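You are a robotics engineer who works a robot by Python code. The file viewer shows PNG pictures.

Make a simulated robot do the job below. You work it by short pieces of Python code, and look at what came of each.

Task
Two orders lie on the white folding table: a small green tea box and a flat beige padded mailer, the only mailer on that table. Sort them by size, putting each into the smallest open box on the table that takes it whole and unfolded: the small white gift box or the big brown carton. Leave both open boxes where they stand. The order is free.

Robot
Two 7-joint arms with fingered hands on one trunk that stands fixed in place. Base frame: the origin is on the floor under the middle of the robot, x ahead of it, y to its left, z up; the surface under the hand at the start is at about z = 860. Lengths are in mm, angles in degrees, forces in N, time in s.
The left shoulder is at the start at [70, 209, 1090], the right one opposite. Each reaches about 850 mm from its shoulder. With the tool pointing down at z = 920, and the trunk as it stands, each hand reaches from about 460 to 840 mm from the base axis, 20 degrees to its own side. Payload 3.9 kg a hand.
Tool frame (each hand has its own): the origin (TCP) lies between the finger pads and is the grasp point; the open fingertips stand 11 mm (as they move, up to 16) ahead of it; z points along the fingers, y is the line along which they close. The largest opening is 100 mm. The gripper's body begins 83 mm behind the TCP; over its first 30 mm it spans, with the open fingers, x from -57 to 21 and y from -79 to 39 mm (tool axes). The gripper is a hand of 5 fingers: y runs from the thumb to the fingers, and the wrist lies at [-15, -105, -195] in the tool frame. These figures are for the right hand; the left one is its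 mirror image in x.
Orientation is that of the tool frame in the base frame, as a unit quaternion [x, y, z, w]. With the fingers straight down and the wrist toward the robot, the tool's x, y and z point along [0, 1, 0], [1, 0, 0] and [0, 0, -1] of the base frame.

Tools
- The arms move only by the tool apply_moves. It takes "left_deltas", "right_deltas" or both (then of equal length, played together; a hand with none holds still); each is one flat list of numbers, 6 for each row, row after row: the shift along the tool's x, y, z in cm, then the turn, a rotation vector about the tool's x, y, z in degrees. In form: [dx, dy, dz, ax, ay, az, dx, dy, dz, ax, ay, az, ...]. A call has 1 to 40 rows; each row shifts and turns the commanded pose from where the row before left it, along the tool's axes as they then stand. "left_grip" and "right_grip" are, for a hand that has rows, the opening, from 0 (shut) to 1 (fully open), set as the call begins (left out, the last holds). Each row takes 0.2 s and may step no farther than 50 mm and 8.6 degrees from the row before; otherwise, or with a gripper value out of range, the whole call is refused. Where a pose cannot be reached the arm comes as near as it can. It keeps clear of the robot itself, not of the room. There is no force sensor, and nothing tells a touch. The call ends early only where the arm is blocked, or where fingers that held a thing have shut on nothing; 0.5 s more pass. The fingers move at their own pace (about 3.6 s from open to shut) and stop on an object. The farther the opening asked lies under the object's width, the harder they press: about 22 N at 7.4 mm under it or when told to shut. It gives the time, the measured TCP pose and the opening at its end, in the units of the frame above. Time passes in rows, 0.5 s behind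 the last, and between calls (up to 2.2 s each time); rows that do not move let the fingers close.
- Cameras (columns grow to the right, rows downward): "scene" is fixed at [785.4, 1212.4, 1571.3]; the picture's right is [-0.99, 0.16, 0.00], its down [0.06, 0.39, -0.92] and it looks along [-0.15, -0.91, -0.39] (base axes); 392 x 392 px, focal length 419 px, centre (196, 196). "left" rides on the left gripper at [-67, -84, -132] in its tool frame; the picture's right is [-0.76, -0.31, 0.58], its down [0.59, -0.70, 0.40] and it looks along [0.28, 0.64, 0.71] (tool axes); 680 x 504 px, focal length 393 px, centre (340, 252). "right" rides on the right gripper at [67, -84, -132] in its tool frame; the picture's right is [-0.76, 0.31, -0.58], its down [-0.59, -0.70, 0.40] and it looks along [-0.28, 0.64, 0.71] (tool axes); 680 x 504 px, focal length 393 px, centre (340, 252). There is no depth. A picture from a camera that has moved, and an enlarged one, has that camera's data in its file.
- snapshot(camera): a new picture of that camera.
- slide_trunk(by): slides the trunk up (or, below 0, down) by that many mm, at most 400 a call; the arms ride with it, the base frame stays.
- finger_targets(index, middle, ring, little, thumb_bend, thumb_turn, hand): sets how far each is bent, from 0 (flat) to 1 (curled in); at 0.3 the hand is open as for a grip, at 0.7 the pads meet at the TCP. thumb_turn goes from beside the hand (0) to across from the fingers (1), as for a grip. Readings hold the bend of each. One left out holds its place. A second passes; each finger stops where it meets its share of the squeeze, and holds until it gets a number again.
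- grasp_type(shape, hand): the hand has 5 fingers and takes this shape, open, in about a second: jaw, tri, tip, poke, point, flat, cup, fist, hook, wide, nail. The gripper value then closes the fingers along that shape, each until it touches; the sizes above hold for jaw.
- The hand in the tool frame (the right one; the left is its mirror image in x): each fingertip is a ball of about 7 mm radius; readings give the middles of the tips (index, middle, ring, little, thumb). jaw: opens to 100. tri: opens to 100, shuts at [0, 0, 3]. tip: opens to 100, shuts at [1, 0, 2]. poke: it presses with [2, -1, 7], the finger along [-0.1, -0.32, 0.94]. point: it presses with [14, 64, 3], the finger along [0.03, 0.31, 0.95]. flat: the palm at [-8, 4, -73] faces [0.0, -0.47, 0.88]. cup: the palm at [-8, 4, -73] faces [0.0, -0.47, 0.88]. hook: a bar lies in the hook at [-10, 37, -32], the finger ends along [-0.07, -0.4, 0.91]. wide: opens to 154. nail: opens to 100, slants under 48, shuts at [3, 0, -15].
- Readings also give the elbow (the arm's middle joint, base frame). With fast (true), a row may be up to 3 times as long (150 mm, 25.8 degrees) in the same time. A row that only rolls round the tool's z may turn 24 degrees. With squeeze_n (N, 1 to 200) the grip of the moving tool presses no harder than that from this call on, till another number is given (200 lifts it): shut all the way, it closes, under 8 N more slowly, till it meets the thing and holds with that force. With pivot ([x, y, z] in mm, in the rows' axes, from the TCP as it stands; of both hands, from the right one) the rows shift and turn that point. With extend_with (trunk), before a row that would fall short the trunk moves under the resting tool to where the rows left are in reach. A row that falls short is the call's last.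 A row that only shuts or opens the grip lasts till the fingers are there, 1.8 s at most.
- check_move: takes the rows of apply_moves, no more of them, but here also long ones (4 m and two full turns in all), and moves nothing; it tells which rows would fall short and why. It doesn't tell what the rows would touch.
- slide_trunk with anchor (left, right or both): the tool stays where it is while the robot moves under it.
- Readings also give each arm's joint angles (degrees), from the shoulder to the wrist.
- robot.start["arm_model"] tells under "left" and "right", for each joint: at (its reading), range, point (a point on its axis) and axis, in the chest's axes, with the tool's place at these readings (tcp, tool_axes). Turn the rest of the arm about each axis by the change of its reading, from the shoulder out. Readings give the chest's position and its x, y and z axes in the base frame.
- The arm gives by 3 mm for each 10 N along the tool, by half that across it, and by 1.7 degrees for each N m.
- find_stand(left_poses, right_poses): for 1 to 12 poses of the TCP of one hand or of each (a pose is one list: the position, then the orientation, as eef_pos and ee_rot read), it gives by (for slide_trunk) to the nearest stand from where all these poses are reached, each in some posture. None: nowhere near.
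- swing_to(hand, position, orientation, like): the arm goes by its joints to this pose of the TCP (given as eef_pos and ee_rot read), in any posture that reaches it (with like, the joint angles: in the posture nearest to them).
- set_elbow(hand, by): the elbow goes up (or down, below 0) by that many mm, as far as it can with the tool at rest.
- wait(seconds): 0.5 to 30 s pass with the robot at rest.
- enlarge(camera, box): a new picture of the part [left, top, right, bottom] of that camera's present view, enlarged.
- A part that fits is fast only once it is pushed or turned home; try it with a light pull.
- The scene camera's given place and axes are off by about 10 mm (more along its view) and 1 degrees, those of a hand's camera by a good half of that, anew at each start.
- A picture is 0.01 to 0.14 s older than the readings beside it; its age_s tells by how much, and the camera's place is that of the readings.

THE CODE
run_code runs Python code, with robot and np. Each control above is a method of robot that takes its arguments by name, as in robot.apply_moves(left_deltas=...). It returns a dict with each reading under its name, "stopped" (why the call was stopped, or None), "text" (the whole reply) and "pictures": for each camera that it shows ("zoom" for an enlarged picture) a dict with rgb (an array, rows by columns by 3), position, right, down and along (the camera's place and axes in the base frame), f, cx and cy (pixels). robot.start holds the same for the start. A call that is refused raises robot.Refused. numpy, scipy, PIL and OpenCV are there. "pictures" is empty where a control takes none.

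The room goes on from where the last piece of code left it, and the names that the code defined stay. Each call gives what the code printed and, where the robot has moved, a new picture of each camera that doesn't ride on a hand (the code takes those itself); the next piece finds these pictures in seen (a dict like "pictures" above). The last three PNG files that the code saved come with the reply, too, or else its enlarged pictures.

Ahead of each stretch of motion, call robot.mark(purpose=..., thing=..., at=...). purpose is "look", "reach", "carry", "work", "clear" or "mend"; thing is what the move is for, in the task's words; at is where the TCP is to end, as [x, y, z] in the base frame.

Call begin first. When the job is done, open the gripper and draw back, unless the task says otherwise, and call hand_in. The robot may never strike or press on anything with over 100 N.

Request:
begin()

```text
The code runs in /workdir/runs/start0.
time: 0.0
left_eef_pos: [403.3, 292.8, 1384.1]
left_ee_rot: [0.641, 0.767, -0.001, 0.0]
left_width: 99.7
left_shape: jaw
left_bend: [0.3, 0.3, 0.3, 0.3, 0.3, 0.98]
left_fingertips: [[-5.5, 54.1, -1.1], [10.5, 57.0, 3.8], [27.4, 57.7, -0.1], [43.3, 54.4, -20.8], [-0.1, -57.5, 3.1]]
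left_joint angles: [169.6, 44.6, 66.3, 70.6, -15.5, -141.4, 84.8]
left_elbow: [119.6, 393.7, 1307.9]
right_eef_pos: [479.8, -138.7, 1387.8]
right_ee_rot: [0.642, 0.767, 0.0, 0.0]
right_width: 99.8
right_shape: jaw
right_bend: [0.3, 0.3, 0.3, 0.3, 0.3, 0.98]
right_fingertips: [[6.4, 55.0, 0.3], [-10.8, 57.1, 4.2], [-27.5, 57.4, 0.8], [-42.6, 52.7, -20.9], [-0.3, -58.2, 2.7]]
right_joint angles: [168.4, 18.0, 45.0, 54.8, -0.8, -110.6, 49.8]
right_elbow: [146.4, -277.3, 1361.2]
trunk travel left (down, up): [-731.0, 109.0]
chest position: [-0.1, -0.2, 1090.4]
chest axes: [[1.0, 0.0, 0.0], [0.0, 1.0, 0.0], [0.0, 0.0, 1.0]]
at 0 s; pictures: scene
```

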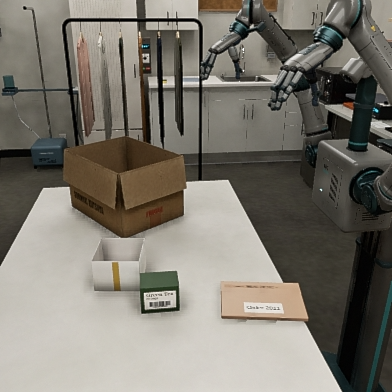

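```python
from PIL import Image
import json
print(robot.start.keys())
for k,v in robot.start.items():
    if k not in('pictures','text'): print(k, v)
P={}
for c in ['scene','left','right']:
    r=robot.snapshot(camera=c)
    for k,p in r['pictures'].items():
        P[k]=p
        print(k,{a:b for a,b in p.items() if a!='rgb'},p['rgb'].shape)
Image.fromarray(P['left']['rgb']).save('l0.png')
Image.fromarray(P['right']['rgb']).save('r0.png')
Image.fromarray(P['scene']['rgb']).resize((1176,1176),Image.LANCZOS).save('s0.png')
```

```text
dict_keys(['stopped', 'text', 'time', 'left_eef_pos', 'left_ee_rot', 'left_width', 'left_shape', 'left_bend', 'left_fingertips', 'left_joint angles', 'left_elbow', 'right_eef_pos', 'right_ee_rot', 'right_width', 'right_shape', 'right_bend', 'right_fingertips', 'right_joint angles', 'right_elbow', 'trunk travel left (down, up)', 'chest position', 'chest axes', 'pictures', 'arm_model'])
stopped None
time 0.0
left_eef_pos [403.3, 292.8, 1384.1]
left_ee_rot [0.641, 0.767, -0.001, 0.0]
left_width 99.7
left_shape jaw
left_bend [0.3, 0.3, 0.3, 0.3, 0.3, 0.98]
left_fingertips [[-5.5, 54.1, -1.1], [10.5, 57.0, 3.8], [27.4, 57.7, -0.1], [43.3, 54.4, -20.8], [-0.1, -57.5, 3.1]]
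left_joint angles [169.6, 44.6, 66.3, 70.6, -15.5, -141.4, 84.8]
left_elbow [119.6, 393.7, 1307.9]
right_eef_pos [479.8, -138.7, 1387.8]
right_ee_rot [0.642, 0.767, 0.0, 0.0]
right_width 99.8
right_shape jaw
right_bend [0.3, 0.3, 0.3, 0.3, 0.3, 0.98]
right_fingertips [[6.4, 55.0, 0.3], [-10.8, 57.1, 4.2], [-27.5, 57.4, 0.8], [-42.6, 52.7, -20.9], [-0.3, -58.2, 2.7]]
right_joint angles [168.4, 18.0, 45.0, 54.8, -0.8, -110.6, 49.8]
right_elbow [146.4, -277.3, 1361.2]
trunk travel left (down, up) [-731.0, 109.0]
chest position [-0.1, -0.2, 1090.4]
chest axes [[1.0, 0.0, 0.0], [0.0, 1.0, 0.0], [0.0, 0.0, 1.0]]
arm_model {'left': {'at': [169.6, 44.63, 66.26, 70.57, -15.51, -141.41, 84.85], 'range': [[-66.0, 170.0], [-23.0, 147.0], [-147.0, 147.0], [2.0, 144.0], [-164.0, 164.0], [-164.0, 164.0], [-172.0, 172.0]], 'point': [[70.0, 139.5, 0.0], [70.0, 208.7, 0.0], [81.1, 269.5, 60.5], [122.2, 391.8, 218.3], [177.4, 376.9, 314.4], [297.8, 289.7, 488.7], [330.4, 295.5, 444.8]], 'axis': [[0.0, -1.0, 0.0], [-0.9836, 0.0, 0.1805], [-0.1285, -0.7025, -0.7], [0.8493, 0.2865, -0.4434], [-0.5256, 0.3807, -0.7608], [-0.9602, -0.2522, -0.1203], [-0.593, -0.1062, 0.7982]], 'slides': [False, False, False, False, False, False, False], 'tcp': [404.2, 293.4, 293.8], 'tool_axes': [[-0.1775, 0.9841, -0.0009], [0.9841, 0.1775, 0.0008], [0.0009, -0.0007, -1.0]]}, 'right': {'at': [168.39, 17.99, 45.02, 54.77, -0.84, -110.62, 49.79], 'range': [[-66.0, 170.0], [-23.0, 147.0], [-147.0, 147.0], [2.0, 144.0], [-164.0, 164.0], [-164.0, 164.0], [-172.0, 172.0]], 'point': [[70.0, -139.5, 0.0], [70.0, -208.7, 0.0], [86.5, -235.4, 80.5], [147.0, -277.7, 270.6], [215.7, -256.7, 356.2], [378.8, -171.6, 492.7], [411.4, -165.7, 448.8]], 'axis': [[0.0, -1.0, 0.0], [0.9796, 0.0, -0.2012], [0.1913, -0.3088, 0.9317],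 [-0.649, 0.6723, 0.3561], [0.7118, 0.3715, 0.5961], [0.9146, -0.4045, -0.001], [0.5931, 0.1065, -0.798]], 'slides': [False, False, False, False, False, False, False], 'tcp': [479.9, -138.2, 297.9], 'tool_axes': [[-0.176, 0.9844, 0.0006], [0.9844, 0.176, 0.001], [0.0009, 0.0007, -1.0]]}}
scene {'position': array([ 785.4, 1212.4, 1571.3]), 'right': array([-0.9868,  0.162 ,  0.    ]), 'down': array([ 0.0635,  0.3868, -0.92  ]), 'along': array([-0.149 , -0.9078, -0.392 ]), 'f': 418.6, 'cx': 196.0, 'cy': 196.0, 'age_s': 0.045} (392, 392, 3)
left {'position': array([ 333. ,  214.8, 1513.3]), 'right': array([-0.1675, -0.7996, -0.5767]), 'down': array([-0.7951,  0.4554, -0.4005]), 'along': array([ 0.5828,  0.3915, -0.7121]), 'f': 392.8, 'cx': 340.0, 'cy': 252.0, 'age_s': 0.022} (504, 680, 3)
right {'position': array([ 384. ,  -87.4, 1517.9]), 'right': array([ 0.4346, -0.6921,  0.5764]), 'down': array([-0.5888, -0.7026, -0.3997]), 'along': array([ 0.6816, -0.1657, -0.7128]), 'f': 392.8, 'cx': 340.0, 'cy': 252.0, 'age_s': 0.041} (504, 680, 3)
at 0 s; pictures: l0.png, r0.png, s0.png
```

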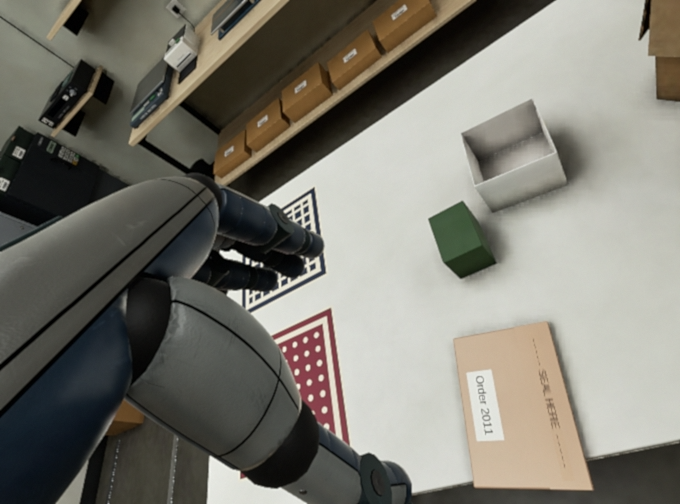

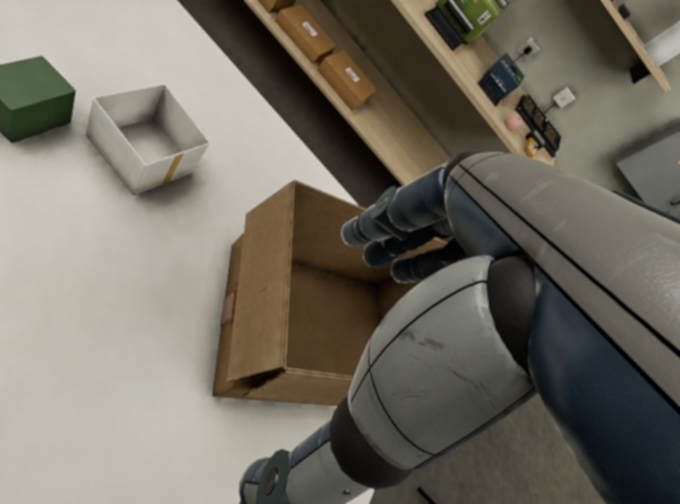

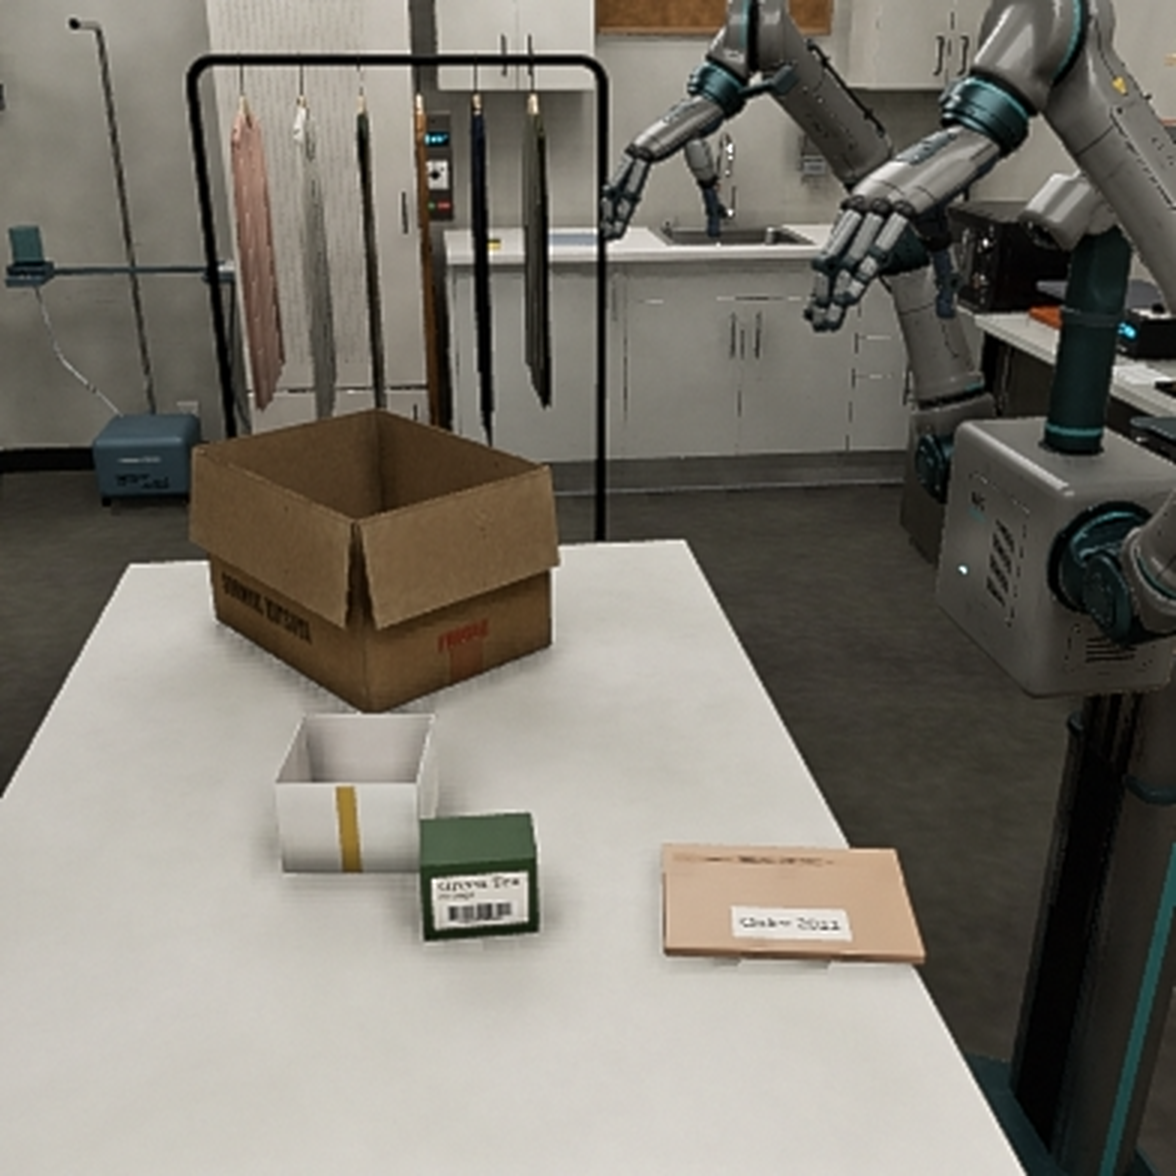

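```python
Z={}
def zoom(cam,box,name):
    r=robot.enlarge(camera=cam,box=box)
    p=r['pictures']['zoom']; Z[name]=p
    Image.fromarray(p['rgb']).save(name+'.png')
    print(name,p['rgb'].shape,p['f'],p['cx'],p['cy'])
    return p
zoom('scene',[210,255,320,345],'zs_mail')
zoom('scene',[82,225,192,325],'zs_tea')
zoom('scene',[55,125,200,245],'zs_cart')
```

```text
zs_mail (392, 392, 3) 1491.7 -49.9 -174.6
zs_tea (392, 392, 3) 1491.7 406.3 -85.5
zs_cart (392, 392, 3) 1131.6 381.2 225.7
at 0 s; pictures: zs_mail.png, zs_tea.png, zs_cart.png
```

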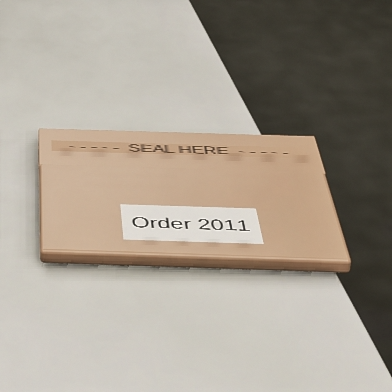

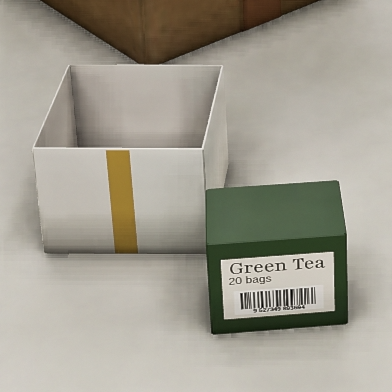

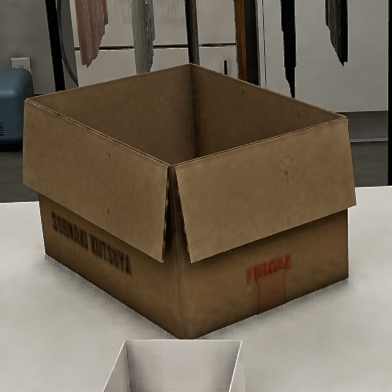

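```python
zoom('left',[430,305,630,504],'zl_mail')
zoom('left',[410,90,600,290],'zl_tea')
zoom('right',[0,40,220,210],'zr_tea')
```

```text
zl_mail (504, 680, 3) 994.7 -141.2 -134.2
zl_tea (504, 680, 3) 989.8 -75.8 408.2
zr_tea (504, 680, 3) 1164.4 1008.0 628.5
at 0 s; pictures: zl_mail.png, zl_tea.png, zr_tea.png
```

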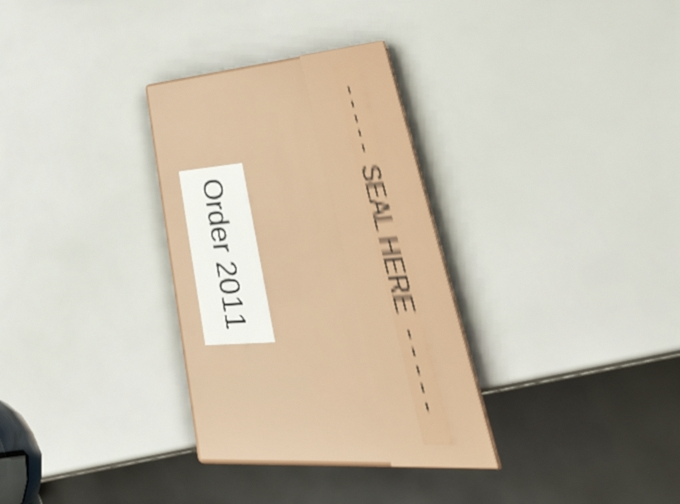

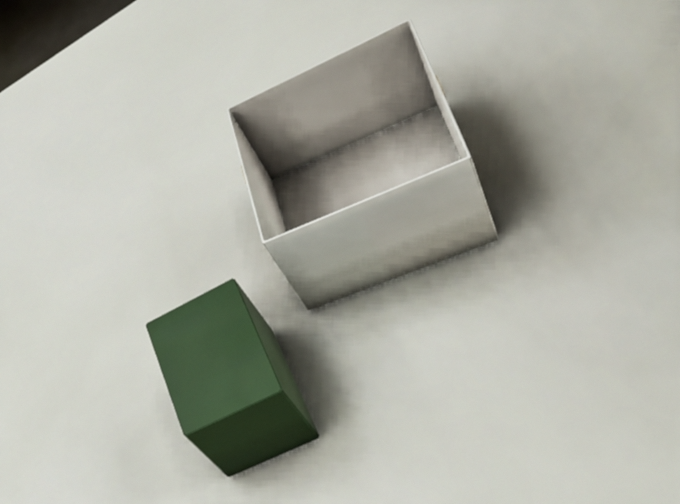

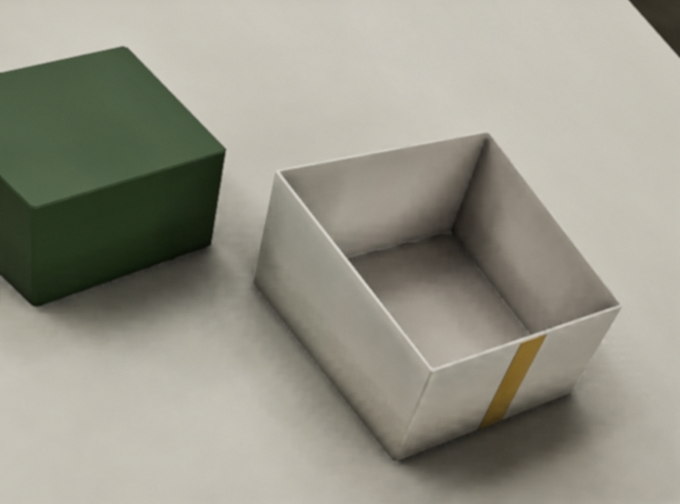

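```python
from scipy.spatial.transform import Rotation as Rot
from scipy.optimize import least_squares
np.set_printoptions(precision=1,suppress=True)
def ray(p,uv):
    d=p['along']+p['right']*(uv[0]-p['cx'])/p['f']+p['down']*(uv[1]-p['cy'])/p['f']
    return np.array(p['position'],float),d/np.linalg.norm(d)
def tri(obs):
    A=np.zeros((3,3));b=np.zeros(3)
    rs=[ray(p,uv) for p,uv in obs]
    for o,d in rs:
        M=np.eye(3)-np.outer(d,d);A+=M;b+=M@o
    x=np.linalg.solve(A,b)
    return x,[np.linalg.norm(np.cross(x-o,d)) for o,d in rs]
def onz(p,uv,z):
    o,d=ray(p,uv);return o+d*(z-o[2])/d[2]
def proj(p,X):
    v=np.array(X,float)-p['position']
    return np.array([p['cx']+p['f']*(v@p['right'])/(v@p['along']),p['cy']+p['f']*(v@p['down'])/(v@p['along'])])
Z['l0']=P['left'];Z['r0']=P['right'];Z['s0']=P['scene']
OBS={
'G1':[('zs_tea',(33,148)),('zl_tea',(230,110)),('zr_tea',(488,133))],
'G2':[('zs_tea',(203,149)),('zl_tea',(264,241)),('zr_tea',(278,172))],
'G3':[('zs_tea',(222,66)),('zl_tea',(470,156)),('zr_tea',(432,372))],
'G4':[('zs_tea',(69,65)),('zl_tea',(408,22)),('zr_tea',(620,306))],
'G2b':[('zl_tea',(309,308)),('zr_tea',(255,285))],
'G3b':[('zl_tea',(497,236)),('zr_tea',(398,460))],
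'T1':[('zs_tea',(206,246)),('zl_tea',(146,325)),('zr_tea',(125,46))],
'T2':[('zs_tea',(347,235)),('zl_tea',(185,434))],
'T3':[('zs_tea',(339,180)),('zl_tea',(282,390)),('zr_tea',(34,208))],
'T4':[('zs_tea',(206,188)),('zl_tea',(234,279)),('zr_tea',(225,149))],
'T2b':[('zs_tea',(348,323)),('zl_tea',(229,476))],
'T3b':[('zl_tea',(319,436)),('zr_tea',(36,305))],
'M1':[('zs_mail',(40,252)),('zl_mail',(146,86))],
'M2':[('zs_mail',(351,261)),('zl_mail',(198,462))],
'M3':[('zs_mail',(314,136)),('zl_mail',(499,468))],
'M4':[('zs_mail',(38,128)),('zl_mail',(384,41))],
'L1':[('zs_mail',(122,239)),('zl_mail',(179,171))],
'L2':[('zs_mail',(264,244)),('zl_mail',(205,345))],
'L3':[('zs_mail',(256,209)),('zl_mail',(275,342))],
'L4':[('zs_mail',(120,204)),('zl_mail',(241,163))],
'C_near':[('zs_cart',(171,165)),('r0',(295,181))],
'C_right':[('zs_cart',(345,116)),('r0',(285,369))],
'C_rightb':[('zs_cart',(348,278)),('r0',(214,395))],
}
for k,o in OBS.items():
    x,e=tri([(Z[n],uv) for n,uv in o]);print(k,x,np.array(e))
```

```text
G1 [898.4 218.4 962.1] [11.3  9.7  2.2]
G2 [772.6 239.6 963.8] [9.6 7.5 2.4]
G3 [751.6 113.9 963.6] [10.6  6.8  3.8]
G4 [877.3  94.2 962.7] [11.7  8.6  3.1]
G2b [766.8 240.1 868.1] [2.5 2.5]
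G3b [748.8 115.2 866.6] [1.9 1.9]
T1 [774.2 337.4 945.9] [10.3  9.   3. ]
T2 [677.5 337.7 945.5] [7.7 7.7]
T3 [673.4 272.1 948.5] [9.3 7.3 2.6]
T4 [770.9 269.1 947.9] [11.1  9.   3. ]
T2b [677.2 336.4 867.7] [8.3 8.3]
T3b [667.6 272.6 873.7] [3.1 3.1]
M1 [576.8 383.8 877.3] [8.4 8.4]
M2 [365.6 428.1 880.1] [6.1 6.1]
M3 [335.5 284.9 882.8] [6. 6.]
M4 [547.1 240.5 880.8] [8.2 8.2]
L1 [517.  381.8 880.2] [7.7 7.7]
L2 [419.7 402.4 880.9] [6.4 6.4]
L3 [411.8 364.  881.2] [6.4 6.4]
L4 [508.6 344.2 881.4] [7.5 7.5]
C_near [ 821.6  -65.3 1108.9] [7.3 7.3]
C_right [ 592.  -215.  1111.4] [9. 9.]
C_rightb [ 592.5 -212.5  876.1] [6.8 6.8]
at 0 s; pictures: none, as the robot has not moved
```

```python
zoom('scene',[190,30,255,95],'zs_rh')
zoom('scene',[260,60,325,125],'zs_lh')
def pose(r,h):
    return np.array(r[h+'_eef_pos'],float),Rot.from_quat(r[h+'_ee_rot'])
from PIL import ImageDraw
def overlay(p,pts,name,sc=2,lines=()):
    im=Image.fromarray(p['rgb']);im=im.resize((im.width*sc,im.height*sc),Image.LANCZOS);d=ImageDraw.Draw(im)
    for X in pts:
        u=(proj(p,X))*sc;d.ellipse([u[0]-3,u[1]-3,u[0]+3,u[1]+3],outline='red')
    for a,b in lines:
        d.line([tuple(proj(p,a)*sc),tuple(proj(p,b)*sc)],fill='red')
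    im.save(name+'.png');return im
S=robot.start
ims=[]
for h,n in(('right','zs_rh'),('left','zs_lh')):
    t,R=pose(S,h);tips=t+R.apply(S[h+'_fingertips'])
    print(h,tips,[proj(Z[n],x) for x in tips])
    ims.append(overlay(Z[n],tips,'o_'+n))
t,R=pose(S,'left');tips=t+R.apply(S['left_fingertips'])
overlay(P['left'],tips,'o_l');print([proj(P['left'],x) for x in tips])
t,R=pose(S,'right');tips=t+R.apply(S['right_fingertips']);print([proj(P['right'],x) for x in tips])
```

```text
zs_rh (392, 392, 3) 2524.4 36.2 1001.1
zs_lh (392, 392, 3) 2524.4 -386.0 820.2
right [[ 532.8 -122.7 1387.5]
 [ 537.9 -139.3 1383.6]
 [ 541.1 -155.7 1387. ]
 [ 539.2 -171.4 1408.7]
 [ 422.6 -149.2 1385.1]] [array([ 99.2, 307.1]), array([ 83.9, 310.6]), array([ 72.5, 299.9]), array([ 71.2, 254.4]), array([290.8, 300.3])]
left [[ 457.5  297.  1385.1]
 [ 457.5  313.2 1380.2]
 [ 455.2  330.  1384.1]
 [ 449.2  345.1 1404.8]
 [ 346.7  282.5 1381.1]] [array([ 78.3, 280.7]), array([ 91.7, 302.4]), array([113.8, 300.8]), array([148.9, 250.8]), array([338., 275.])]
[array([314.6, 231.5]), array([296.5, 250.3]), array([268.2, 265.3]), array([217.6, 272.9]), array([400.5, 474.5])]
[array([367.4, 231. ]), array([387.7, 251.1]), array([414.4, 266.4]), array([464.5, 274.4]), array([289.1, 473. ])]
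at 0 s; pictures: o_zs_rh.png, o_zs_lh.png, o_l.png
```

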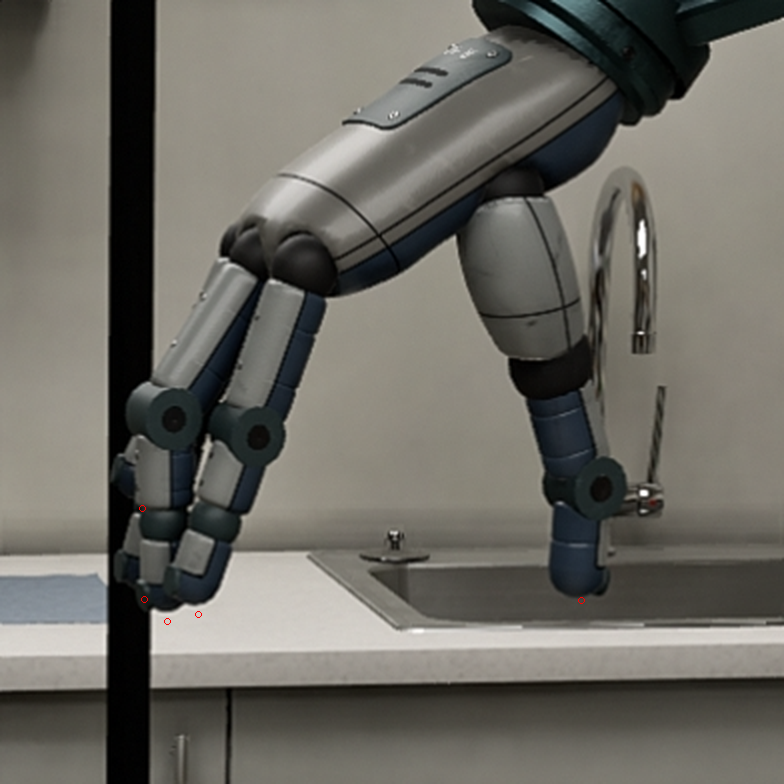

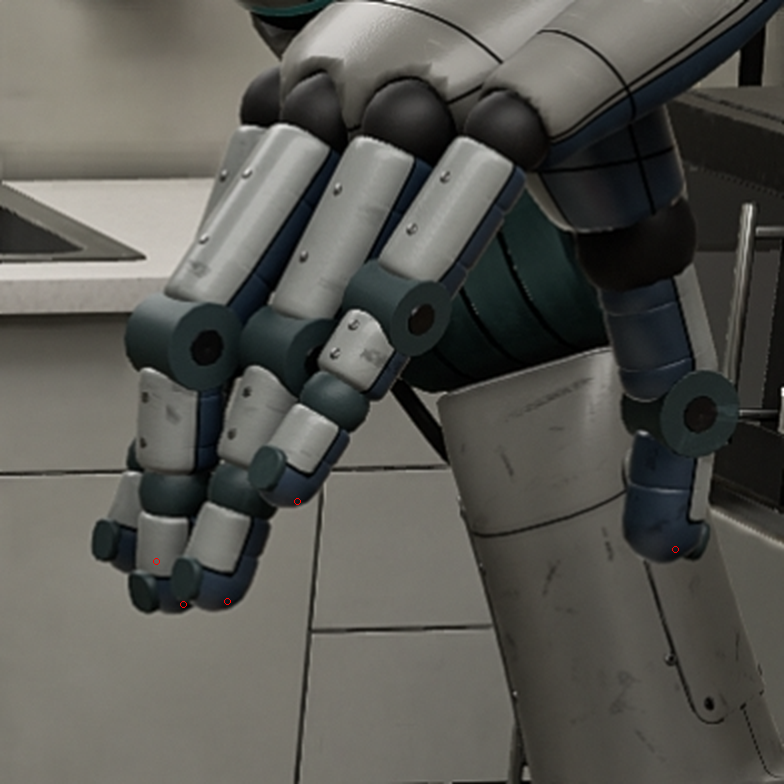

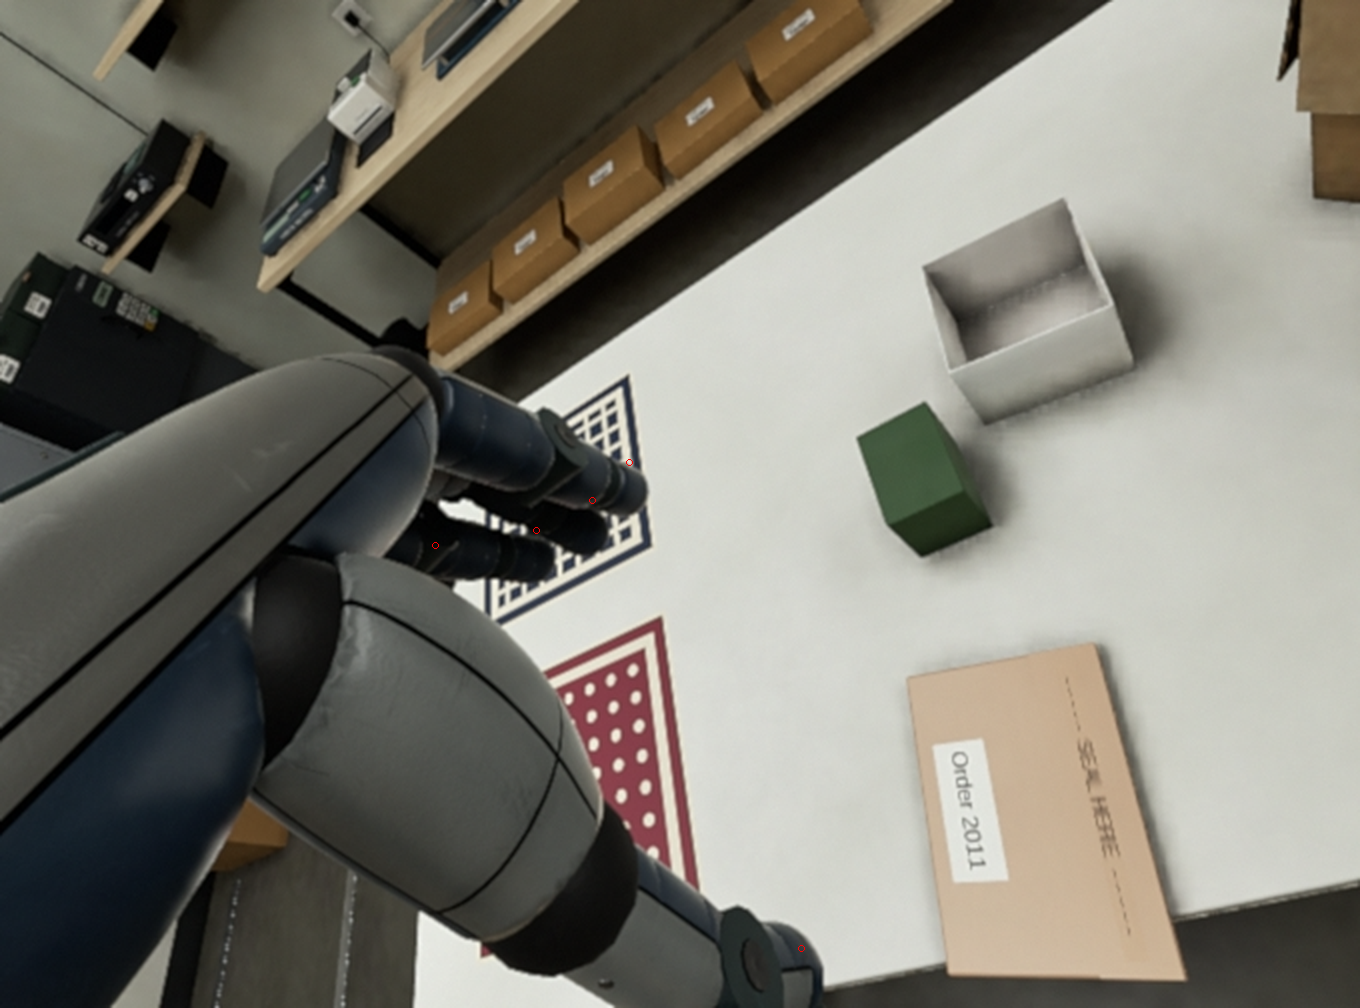

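```python
zoom('left',[230,200,350,290],'zl_f')
zoom('right',[320,190,440,280],'zr_f')
zoom('right',[190,160,460,420],'zr_cart')
```

```text
zl_f (504, 680, 3) 2199.5 620.0 291.2
zr_f (504, 680, 3) 2199.5 116.0 347.2
zr_cart (504, 680, 3) 761.4 369.1 178.3
at 0 s; pictures: zl_f.png, zr_f.png, zr_cart.png
```

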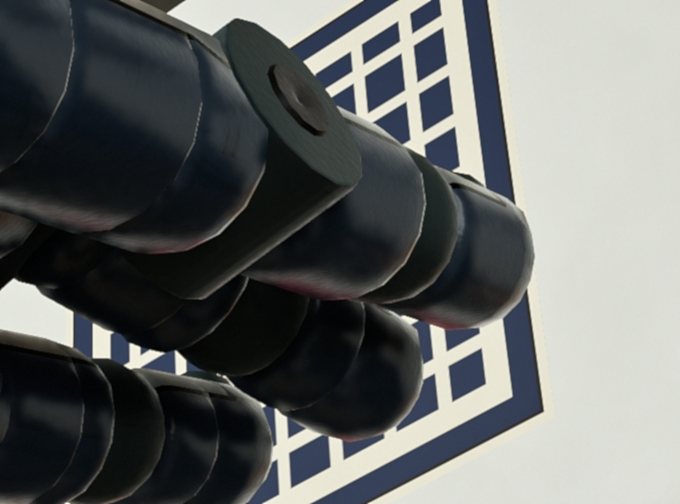

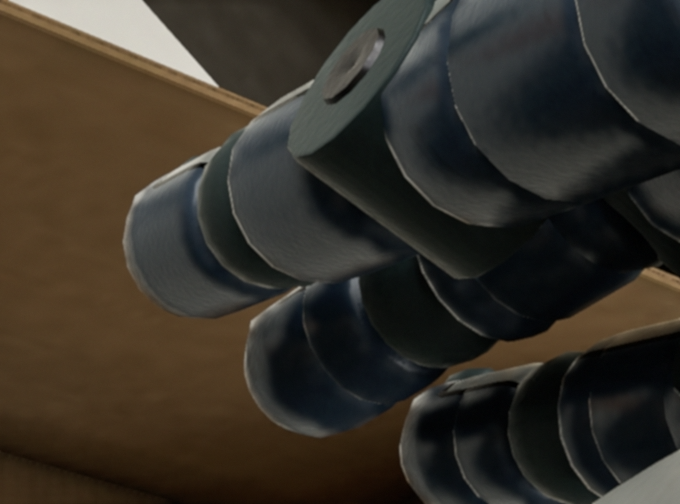

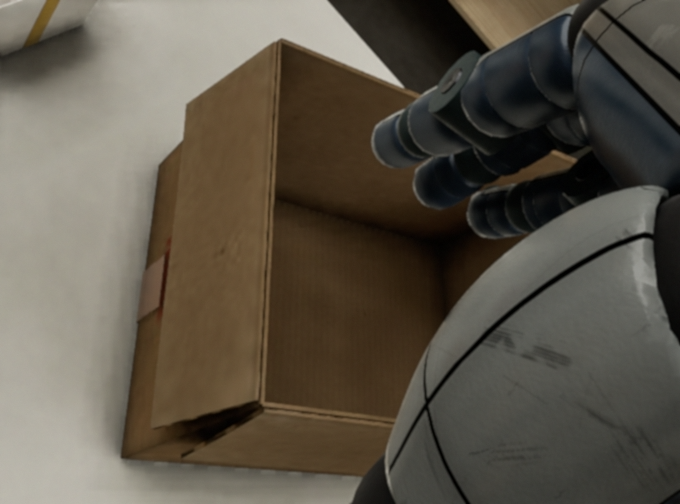

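```python
zoom('left',[330,430,430,504],'zl_t')
zoom('right',[220,430,320,504],'zr_t')
zoom('left',[560,0,680,120],'zl_cart')
```

```text
zl_t (504, 680, 3) 2670.8 68.0 -1209.6
zr_t (504, 680, 3) 2670.8 816.0 -1209.6
zl_cart (504, 680, 3) 1649.6 -748.0 1058.4
at 0 s; pictures: zl_t.png, zr_t.png, zl_cart.png
```

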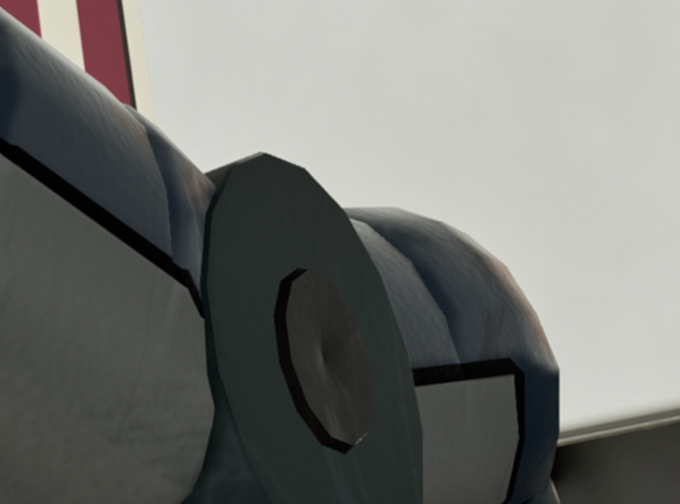

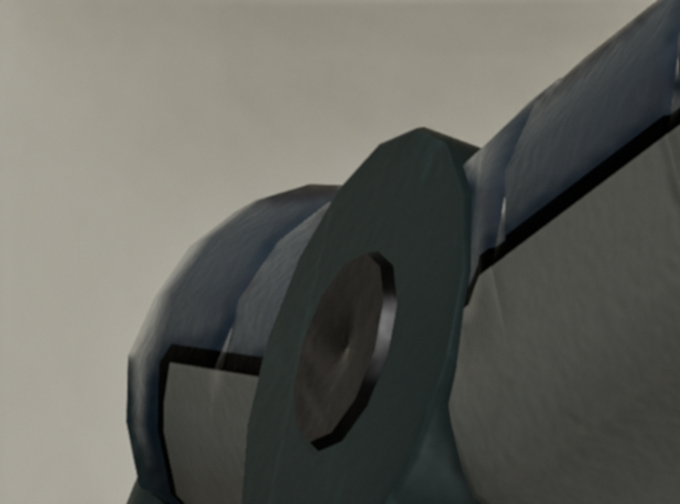

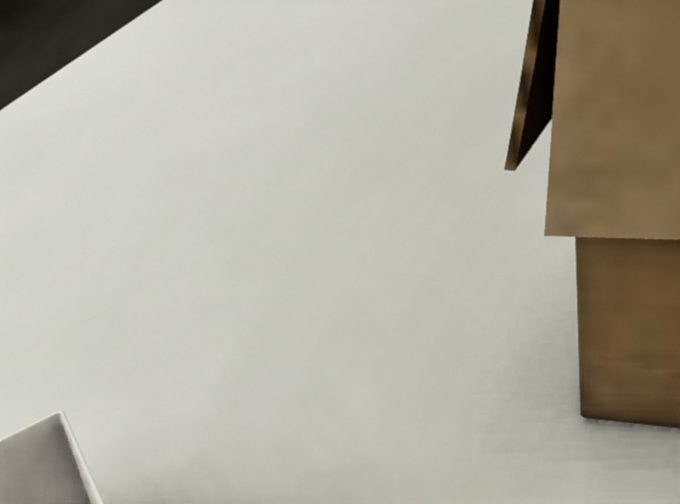

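```python
def camof(n): 
    return {'s':'scene','l':'left','r':'right'}[n[1] if n[0]=='z' else n[0]]
def corr(p,c):
    B=np.stack([p['right'],p['down'],p['along']],1)
    U,_,Vt=np.linalg.svd(B);B=U@Vt
    B2=B@Rot.from_rotvec(np.radians(c[3:])).as_matrix()
    q=dict(p);q['position']=np.array(p['position'])+B@c[:3];q['right'],q['down'],q['along']=B2.T
    return q
tl,Rl=pose(S,'left');tipsL=tl+Rl.apply(S['left_fingertips'])
tr,Rr=pose(S,'right');tipsR=tr+Rr.apply(S['right_fingertips'])
KNOWN=[('zs_rh',(98.5,290),tipsR[0],1.5),('zs_rh',(288.5,285),tipsR[4],1.5),
('zs_lh',(330,263.5),tipsL[4],1.5),('zs_lh',(111,288.5),tipsL[2],1.5),('zs_lh',(145,236.5),tipsL[3],1.5),
('zl_f',(462,256),tipsL[0],1),('zl_f',(352,369),tipsL[1],1),('zl_f',(203,448),tipsL[2],1),('zl_t',(385,385),tipsL[4],1.5),
('zr_f',(196,245),tipsR[0],1),('zr_f',(315,365),tipsR[1],1),('zr_f',(469,446),tipsR[2],1),('zr_t',(305,368),tipsR[4],1.5)]
OBS['C_near']=[('zs_cart',(171,165)),('zr_cart',(280,40))]
OBS['C_right']=[('zs_cart',(345,116)),('zr_cart',(261,405))]
OBS['C_rightb']=[('zs_cart',(348,278)),('zr_cart',(121,458))]
OBS['C_nearb']=[('zs_cart',(184,342)),('zl_cart',(582,416)),('zr_cart',(159,164))]
OBS['C_flap']=[('zs_cart',(190,262)),('zl_cart',(544,236)),('zr_cart',(186,104))]
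OBS['C_flap2']=[('zs_cart',(356,206)),('zr_cart',(152,429))]
groups={'tab':['G2b','G3b','T2b','T3b','C_rightb','C_nearb'],'G':['G1','G2','G3','G4'],'T':['T1','T2','T3','T4'],'L':['L1','L2','L3','L4'],'C':['C_near','C_right']}
verts=[('G2','G2b'),('G3','G3b'),('T2','T2b'),('T3','T3b'),('C_near','C_nearb'),('C_right','C_rightb')]
def BA():
    keys=list(OBS)
    x0=np.concatenate([np.zeros(18)]+[tri([(Z[n],uv) for n,uv in OBS[k]])[0] for k in keys])
    def unp(x):
        return {'scene':x[:6],'left':x[6:12],'right':x[12:18]},{k:x[18+3*i:21+3*i] for i,k in enumerate(keys)}
    def res(x):
        C,X=unp(x);r=[]
        r+=list(C['scene']/[7,7,12,.7,.7,.7])+list(C['left']/[4,4,6,.4,.4,.4])+list(C['right']/[4,4,6,.4,.4,.4])
        names={n for o in OBS.values() for n,_ in o}|{k[0] for k in KNOWN}
        Q={n:corr(Z[n],C[camof(n)]) for n in names}
        for k in keys:
            for n,uv in OBS[k]:
                dist=np.linalg.norm(X[k]-Q[n]['position'])
                s=np.hypot(1.2,0.6*Q[n]['f']/dist)
                r+=list((proj(Q[n],X[k])-uv)/s)
        for n,uv,W,s in KNOWN:
            r+=list((proj(Q[n],W)-uv)*np.linalg.norm(W-Q[n]['position'])/Q[n]['f']/s)
        for g in groups.values():
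            z=np.array([X[k][2] for k in g]);r+=list((z-z.mean())/1.)
        for a,b in verts: r+=list((X[a]-X[b])[:2]/1.)
        return np.array(r)
    s=least_squares(res,x0,loss='soft_l1')
    C,X=unp(s.x)
    print('cost',s.cost,len(s.fun))
    return C,X
CAL,X=BA()
with np.printoptions(precision=2): print(CAL)
for k,v in X.items(): print(k,v,np.array(tri([(corr(Z[n],CAL[camof(n)]),uv) for n,uv in OBS[k]])[1]))
def cz(n): return corr(Z[n],CAL[camof(n)])
```

```text
cost 15.483247986042747 198
{'scene': array([ 0.89, -0.51, -1.93, -0.41,  0.1 , -0.32]), 'left': array([ 4.14, -6.43, -6.17,  0.35, -0.42,  0.17]), 'right': array([ 5.73, -1.82,  4.05, -0.1 ,  0.29, -0.6 ])}
G1 [904.4 214.  957.3] [0.3 0.7 0.5]
G2 [778.1 235.2 957.9] [0.8 0.6 0.2]
G3 [757.3 108.5 957.4] [0.2 0.7 0.4]
G4 [883.3  88.7 957.5] [0.3 0.6 0.4]
G2b [777.8 234.7 862.7] [0.7 0.7]
G3b [758.  108.  863.2] [0.1 0.1]
T1 [779.7 334.3 940.4] [0.2 0.3 0.2]
T2 [681.  336.9 941. ] [0.8 0.8]
T3 [678.9 268.6 941.3] [0.6 0.2 0.5]
T4 [776.4 265.5 941.5] [0.8 0.7 0.4]
T2b [680.9 336.7 862.9] [0.4 0.4]
T3b [679.2 268.6 863.3] [0.2 0.2]
M1 [579.8 384.8 872.2] [0.6 0.6]
M2 [366.6 430.3 874.4] [0. 0.]
M3 [335.5 284.5 874.7] [0.1 0.1]
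M4 [549.4 239.1 873.6] [0.4 0.4]
L1 [519.5 383.  874.8] [0.4 0.4]
L2 [421.3 404.1 875. ] [0.2 0.2]
L3 [413.1 365.  874.9] [0.2 0.2]
L4 [510.9 344.7 875.1] [0.1 0.1]
C_near [ 824.8  -67.8 1102.6] [0.1 0.1]
C_right [ 594.7 -221.2 1102.7] [1.1 1.1]
C_rightb [ 594.6 -221.3  862.9] [0.5 0.5]
C_nearb [824.8 -67.6 863.2] [0.1 0.4 0.4]
C_flap [809.5 -48.9 982.5] [0.7 0.4 0.3]
C_flap2 [ 585.6 -202.5  980.7] [0.6 0.6]
at 0 s; pictures: none, as the robot has not moved
```

```python
ZT=862.5
for n,uvs in [('zs_mail',[(189,0),(261,134),(336,272),(392,376)]),('zl_mail',[(45,478),(195,446),(482,390),(680,350)]),('s0',[(685/3,541/3),(1020/3,1176/3),(131/3,564/3),(0,797/3)])]:
    print(n,[onz(cz(n),uv,ZT) for uv in uvs])
print('carton',[onz(cz('zs_cart'),uv,1102.6) for uv in [(171,165),(345,116),(191,64),(27,98)]])
print('cartonb',onz(cz('zs_cart'),(45,254),ZT))
print('far r',onz(cz('zr_cart'),(553,151),1102.6),onz(cz('zr_cart'),(441,240),867))
zoom('scene',[270,275,320,325],'zs_m2')
zoom('scene',[210,285,260,335],'zs_m3')
zoom('left',[540,430,620,504],'zl_m2')
```

```text
zs_mail [array([361. ,  43. , 862.5]), array([369.1, 259. , 862.5]), array([374.7, 426.4, 862.5]), array([378.5, 527. , 862.5])]
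zl_mail [array([377.7, 532.3, 862.5]), array([375.1, 433.2, 862.5]), array([368.8, 277. , 862.5]), array([365.7, 188.1, 862.5])]
s0 [array([ 338.4, -556.7,  862.5]), array([387.6, 642.6, 862.5]), array([1169.9, -585.8,  862.5]), array([1197.2,   41.3,  862.5])]
carton [array([ 824.9,  -68. , 1102.6]), array([ 596.1, -224.3, 1102.6]), array([ 797.4, -516.2, 1102.6]), array([1025.5, -368.9, 1102.6])]
cartonb [1027.2 -368.1  862.5]
far r [ 997.3 -323.3 1102.6] [1032.5 -368.3  867. ]
zs_m2 (392, 392, 3) 3281.7 -580.2 -619.4
zs_m3 (392, 392, 3) 3281.7 -109.8 -697.8
zl_m2 (504, 680, 3) 2675.0 -1294.6 -1212.3
at 0 s; pictures: zs_m2.png, zs_m3.png, zl_m2.png
```

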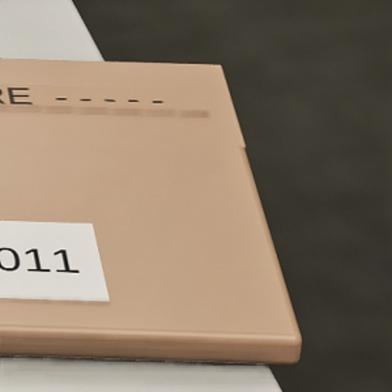

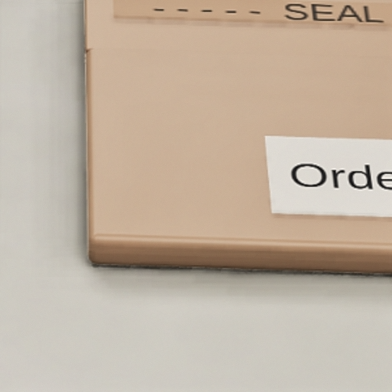

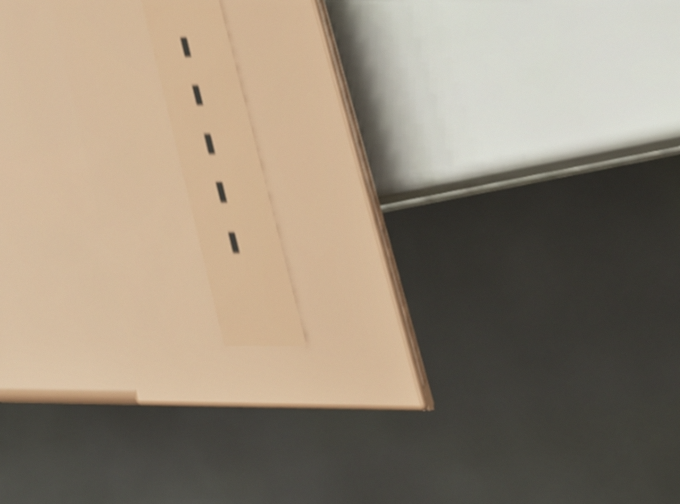

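```python
AM=S['arm_model']
def fk(h,q,chest=1090.4,full=False):
    m=AM[h];R=np.eye(3);t=np.zeros(3);pts=[];axs=[]
    for i in range(7):
        a=np.array(m['axis'][i]);a=a/np.linalg.norm(a);p=np.array(m['point'][i])
        pts.append(R@p+t+[0,0,chest]);axs.append(R@a)
        th=np.radians(q[i]-m['at'][i]);K=np.array([[0,-a[2],a[1]],[a[2],0,-a[0]],[-a[1],a[0],0]])
        Ri=np.eye(3)+np.sin(th)*K+(1-np.cos(th))*K@K
        t=R@(p-Ri@p)+t;R=R@Ri
    T=R@np.array(m['tcp'])+t+[0,0,chest];Rt=R@np.array(m['tool_axes']).T
    return (T,Rt,np.array(pts),np.array(axs)) if full else (T,Rt)
def ik(h,pos,Rm,q0,chest=1090.4,it=80):
    lo,hi=np.array(AM[h]['range']).T;q=np.clip(np.array(q0,float),lo,hi)
    for _ in range(it):
        T,Rt,pts,axs=fk(h,q,chest,True)
        e=np.concatenate([pos-T,200*Rot.from_matrix(Rm@Rt.T).as_rotvec()])
        if np.linalg.norm(e)<0.1:break
        J=np.concatenate([np.cross(axs,T-pts),200*axs],1).T
        act=np.ones(7,bool)
        for _ in range(3):
            Ja=J*act
            dq=np.degrees(Ja.T@np.linalg.solve(Ja@Ja.T+25*np.eye(6),e))
            bad=((q<=lo)&(dq<0))|((q>=hi)&(dq>0))
            if not bad.any():break
            act&=~bad
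        dq*=min(1,20/max(1e-9,np.abs(dq).max()));q=np.clip(q+dq,lo,hi)
    return q,np.linalg.norm(e)
rng=np.random.default_rng(0)
def iks(h,pos,Rm,chest=1090.4,n=25):
    lo,hi=np.array(AM[h]['range']).T;out=[]
    for _ in range(n):
        q,e=ik(h,np.array(pos,float),Rm,rng.uniform(lo,hi),chest)
        if e<0.5: out.append((min((q-lo).min(),(hi-q).min()),q,fk(h,q,chest,True)[2][3]))
    return sorted(out,key=lambda a:-a[0])
def Rz(a):return Rot.from_euler('z',a,degrees=True).as_matrix()
def Rx(a):return Rot.from_euler('x',a,degrees=True).as_matrix()
def Ry(a):return Rot.from_euler('y',a,degrees=True).as_matrix()
R0=np.array([[0,1,0],[1,0,0],[0,0,-1.]]).T
def Rdown(yaw,phi=0,th=0):
    # yaw: heading of tool y; th: lean about the grip line (z toward tool x); phi: z leans toward +y
    return Rz(yaw)@R0@Ry(th)@Rx(-phi)
def quat(Rm):return [float(v) for v in Rot.from_matrix(Rm).as_quat()]
def PO(p,Rm):return [float(v) for v in p]+quat(Rm)
q=np.array(AM['left']['at'])
for e in (2,10,15,20,25,30,40,144):
    d=[]
    for j5 in range(-160,161,40):
        q[3]=e;q[4]=j5;pts=fk('left',q,full=True)[2];d.append(np.linalg.norm(pts[5]-pts[1]))
    print(e,np.array(d))
G=np.array([X[k] for k in('G1','G2','G3','G4')]);T_=np.array([X[k] for k in('T1','T2','T3','T4')]);M_=np.array([X[k] for k in('M1','M2','M3','M4')])
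def rect(A):
    u=(A[0]-A[1]+A[3]-A[2])/2;v=(A[0]-A[3]+A[1]-A[2])/2
    return A.mean(0),np.linalg.norm(u),np.linalg.norm(v),np.degrees(np.arctan2(u[1],u[0])),np.degrees(np.arctan2(v[1],v[0]))-90
print(rect(G),rect(T_),rect(M_),sep='\n')
for phi in (8,12,15,18,22):
  for th in (0,-12):
    Rm=Rdown(-9.3,phi,th);p=[836,160,927]
    s=iks('left',p,Rm,n=10)
    r=robot.find_stand(left_poses=[PO(p,Rm)])
    print(phi,th,len(s),s[0] if s else '',r['text'])
```

```text
2 [626. 626. 626. 626. 626. 626. 626. 626. 626.]
10 [627.8 627.8 627.8 627.8 627.8 627.8 627.8 627.8 627.8]
15 [627.5 627.5 627.5 627.5 627.5 627.5 627.5 627.5 627.5]
20 [625.9 625.9 625.9 625.9 625.9 625.9 625.9 625.9 625.9]
25 [623.1 623.1 623.2 623.2 623.2 623.2 623.2 623.1 623.1]
30 [619.2 619.2 619.2 619.2 619.2 619.2 619.2 619.2 619.2]
40 [607.9 607.9 607.9 607.9 607.9 607.9 607.9 607.9 607.9]
144 [253.9 253.9 253.9 253.9 253.9 253.9 253.9 253.9 253.9]
(array([830.8, 161.6, 957.6]), np.float64(127.81043573124091), np.float64(127.77586881639655), np.float64(-9.211449972380274), np.float64(-9.422374397951614))
(array([729. , 301.3, 941.1]), np.float64(98.13453700358498), np.float64(68.58721098648147), np.float64(-1.6753159295737083), np.float64(-2.2538644036370954))
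(array([457.8, 334.7, 873.7]), np.float64(218.31835043393298), np.float64(149.0112228791023), np.float64(-12.012949627945881), np.float64(-11.912255984026018))
8 0 0  by: None
8 -12 0  by: None
12 0 6 (np.float64(15.385977061622125), array([  84.4,    6.2,  130.5,   17.4, -113.2,  -54.5,   11.5]), array([ 359.4,  217.2, 1081.5])) by: None
12 -12 0  by: None
15 0 5 (np.float64(13.393113866259915), array([104.1,  -9.6, -30.8,  31. ,  68.1, -34.2, -24.8]), array([ 354.3,  175.6, 1135.3])) by: None
15 -12 7 (np.float64(21.46733373493652), array([ 82.3,  12.8, 123.1,  23.5, -95.2, -50.4,  11.5]), array([ 356.1,  248.4, 1068.1])) by: None
18 0 5 (np.float64(36.11879525146941), array([104.3,  13.1,  41.2,  38.2, -46.4, -24.9,  16.1]), array([ 351.7,  255.1, 1139.3])) by: None
18 -12 4 (np.float64(31.401157161467545), array([ 95.1,  18.9,  67.9,  33.4, -52.6, -31.9,  11.4]), array([ 351.4,  276.1, 1104.3])) by: None
22 0 7 (np.float64(13.477842544502277), array([ 110.6,   -9.5,  -20.3,   45. , -107.6,   20.9,  113.5]), array([ 347.4,  171.2, 1164.8])) by: None
22 -12 7 (np.float64(39.46818056619577), array([ 87.5,  24.5,  89.5,  41.5, -83.3, -31.9,  23.3]), array([ 344.3,  301.1, 1078.2])) by: None
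at 0 s; pictures: scene
```

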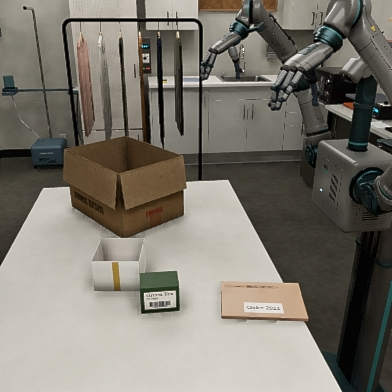

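```python
def delta(p0,R0_,p1,R1):
    return list(R0_.T@(np.array(p1,float)-p0)/10)+list(np.degrees(Rot.from_matrix(R0_.T@R1).as_rotvec()))
CUR={h:(pose(S,h)[0],pose(S,h)[1].as_matrix()) for h in('left','right')}
def chk(h,way):
    p,R=CUR[h];rows=[]
    for p1,R1 in way:
        rows+=delta(p,R,p1,R1);p,R=np.array(p1,float),R1
    return robot.check_move(**{h+'_deltas':[float(v) for v in rows]})
for p,Rm in [([700,200,930],Rdown(0)),([780,200,930],Rdown(0)),([800,160,930],Rdown(-9,15)),([836,160,930],Rdown(-9,30)),([836,160,930],Rdown(-9,45))]:
    print(p,robot.find_stand(left_poses=[PO(p,Rm)])['text'])
for phi in (12,15,18,22):
    Rm=Rdown(-9.3,phi)
    print(phi,chk('left',[([836,160,1050],Rm),([836,160,927],Rm)])['text'])
```

```text
[700, 200, 930] by: 0.0
[780, 200, 930] by: None
[800, 160, 930] by: 0.0
[836, 160, 930] by: 0.0
[836, 160, 930] by: -100.0
12 left hand would fall short: row 1, 2 (row 1: the arm is stretched; short by 23.0 mm and 1.0 degrees; another posture of the arm reaches the last pose; with extend_with the robot looks for a place from which the rows are in reach)
left fingertips at the last pose, as now bent (base frame): [[890.0, 146.0, 939.0], [896.0, 163.0, 935.0], [898.0, 179.0, 939.0], [893.0, 196.0, 959.0], [783.0, 170.0, 912.0]]
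15 left hand would fall short: row 1 (row 1: the arm is stretched; short by 6.0 mm and 0.0 degrees; another posture of the arm reaches the last pose; with extend_with the robot looks for a place from which the rows are in reach)
left fingertips at the last pose, as now bent (base frame): [[889.0, 146.0, 941.0], [895.0, 163.0, 938.0], [898.0, 179.0, 942.0], [891.0, 196.0, 962.0], [783.0, 170.0, 909.0]]
18 every row is in reach
left fingertips at the last pose, as now bent (base frame): [[889.0, 147.0, 944.0], [894.0, 163.0, 941.0], [897.0, 180.0, 945.0], [889.0, 196.0, 964.0], [784.0, 170.0, 906.0]]
22 every row is in reach
left fingertips at the last pose, as now bent (base frame): [[887.0, 147.0, 948.0], [893.0, 163.0, 945.0], [895.0, 180.0, 949.0], [886.0, 197.0, 967.0], [786.0, 169.0, 903.0]]
at 0 s; pictures: scene
```

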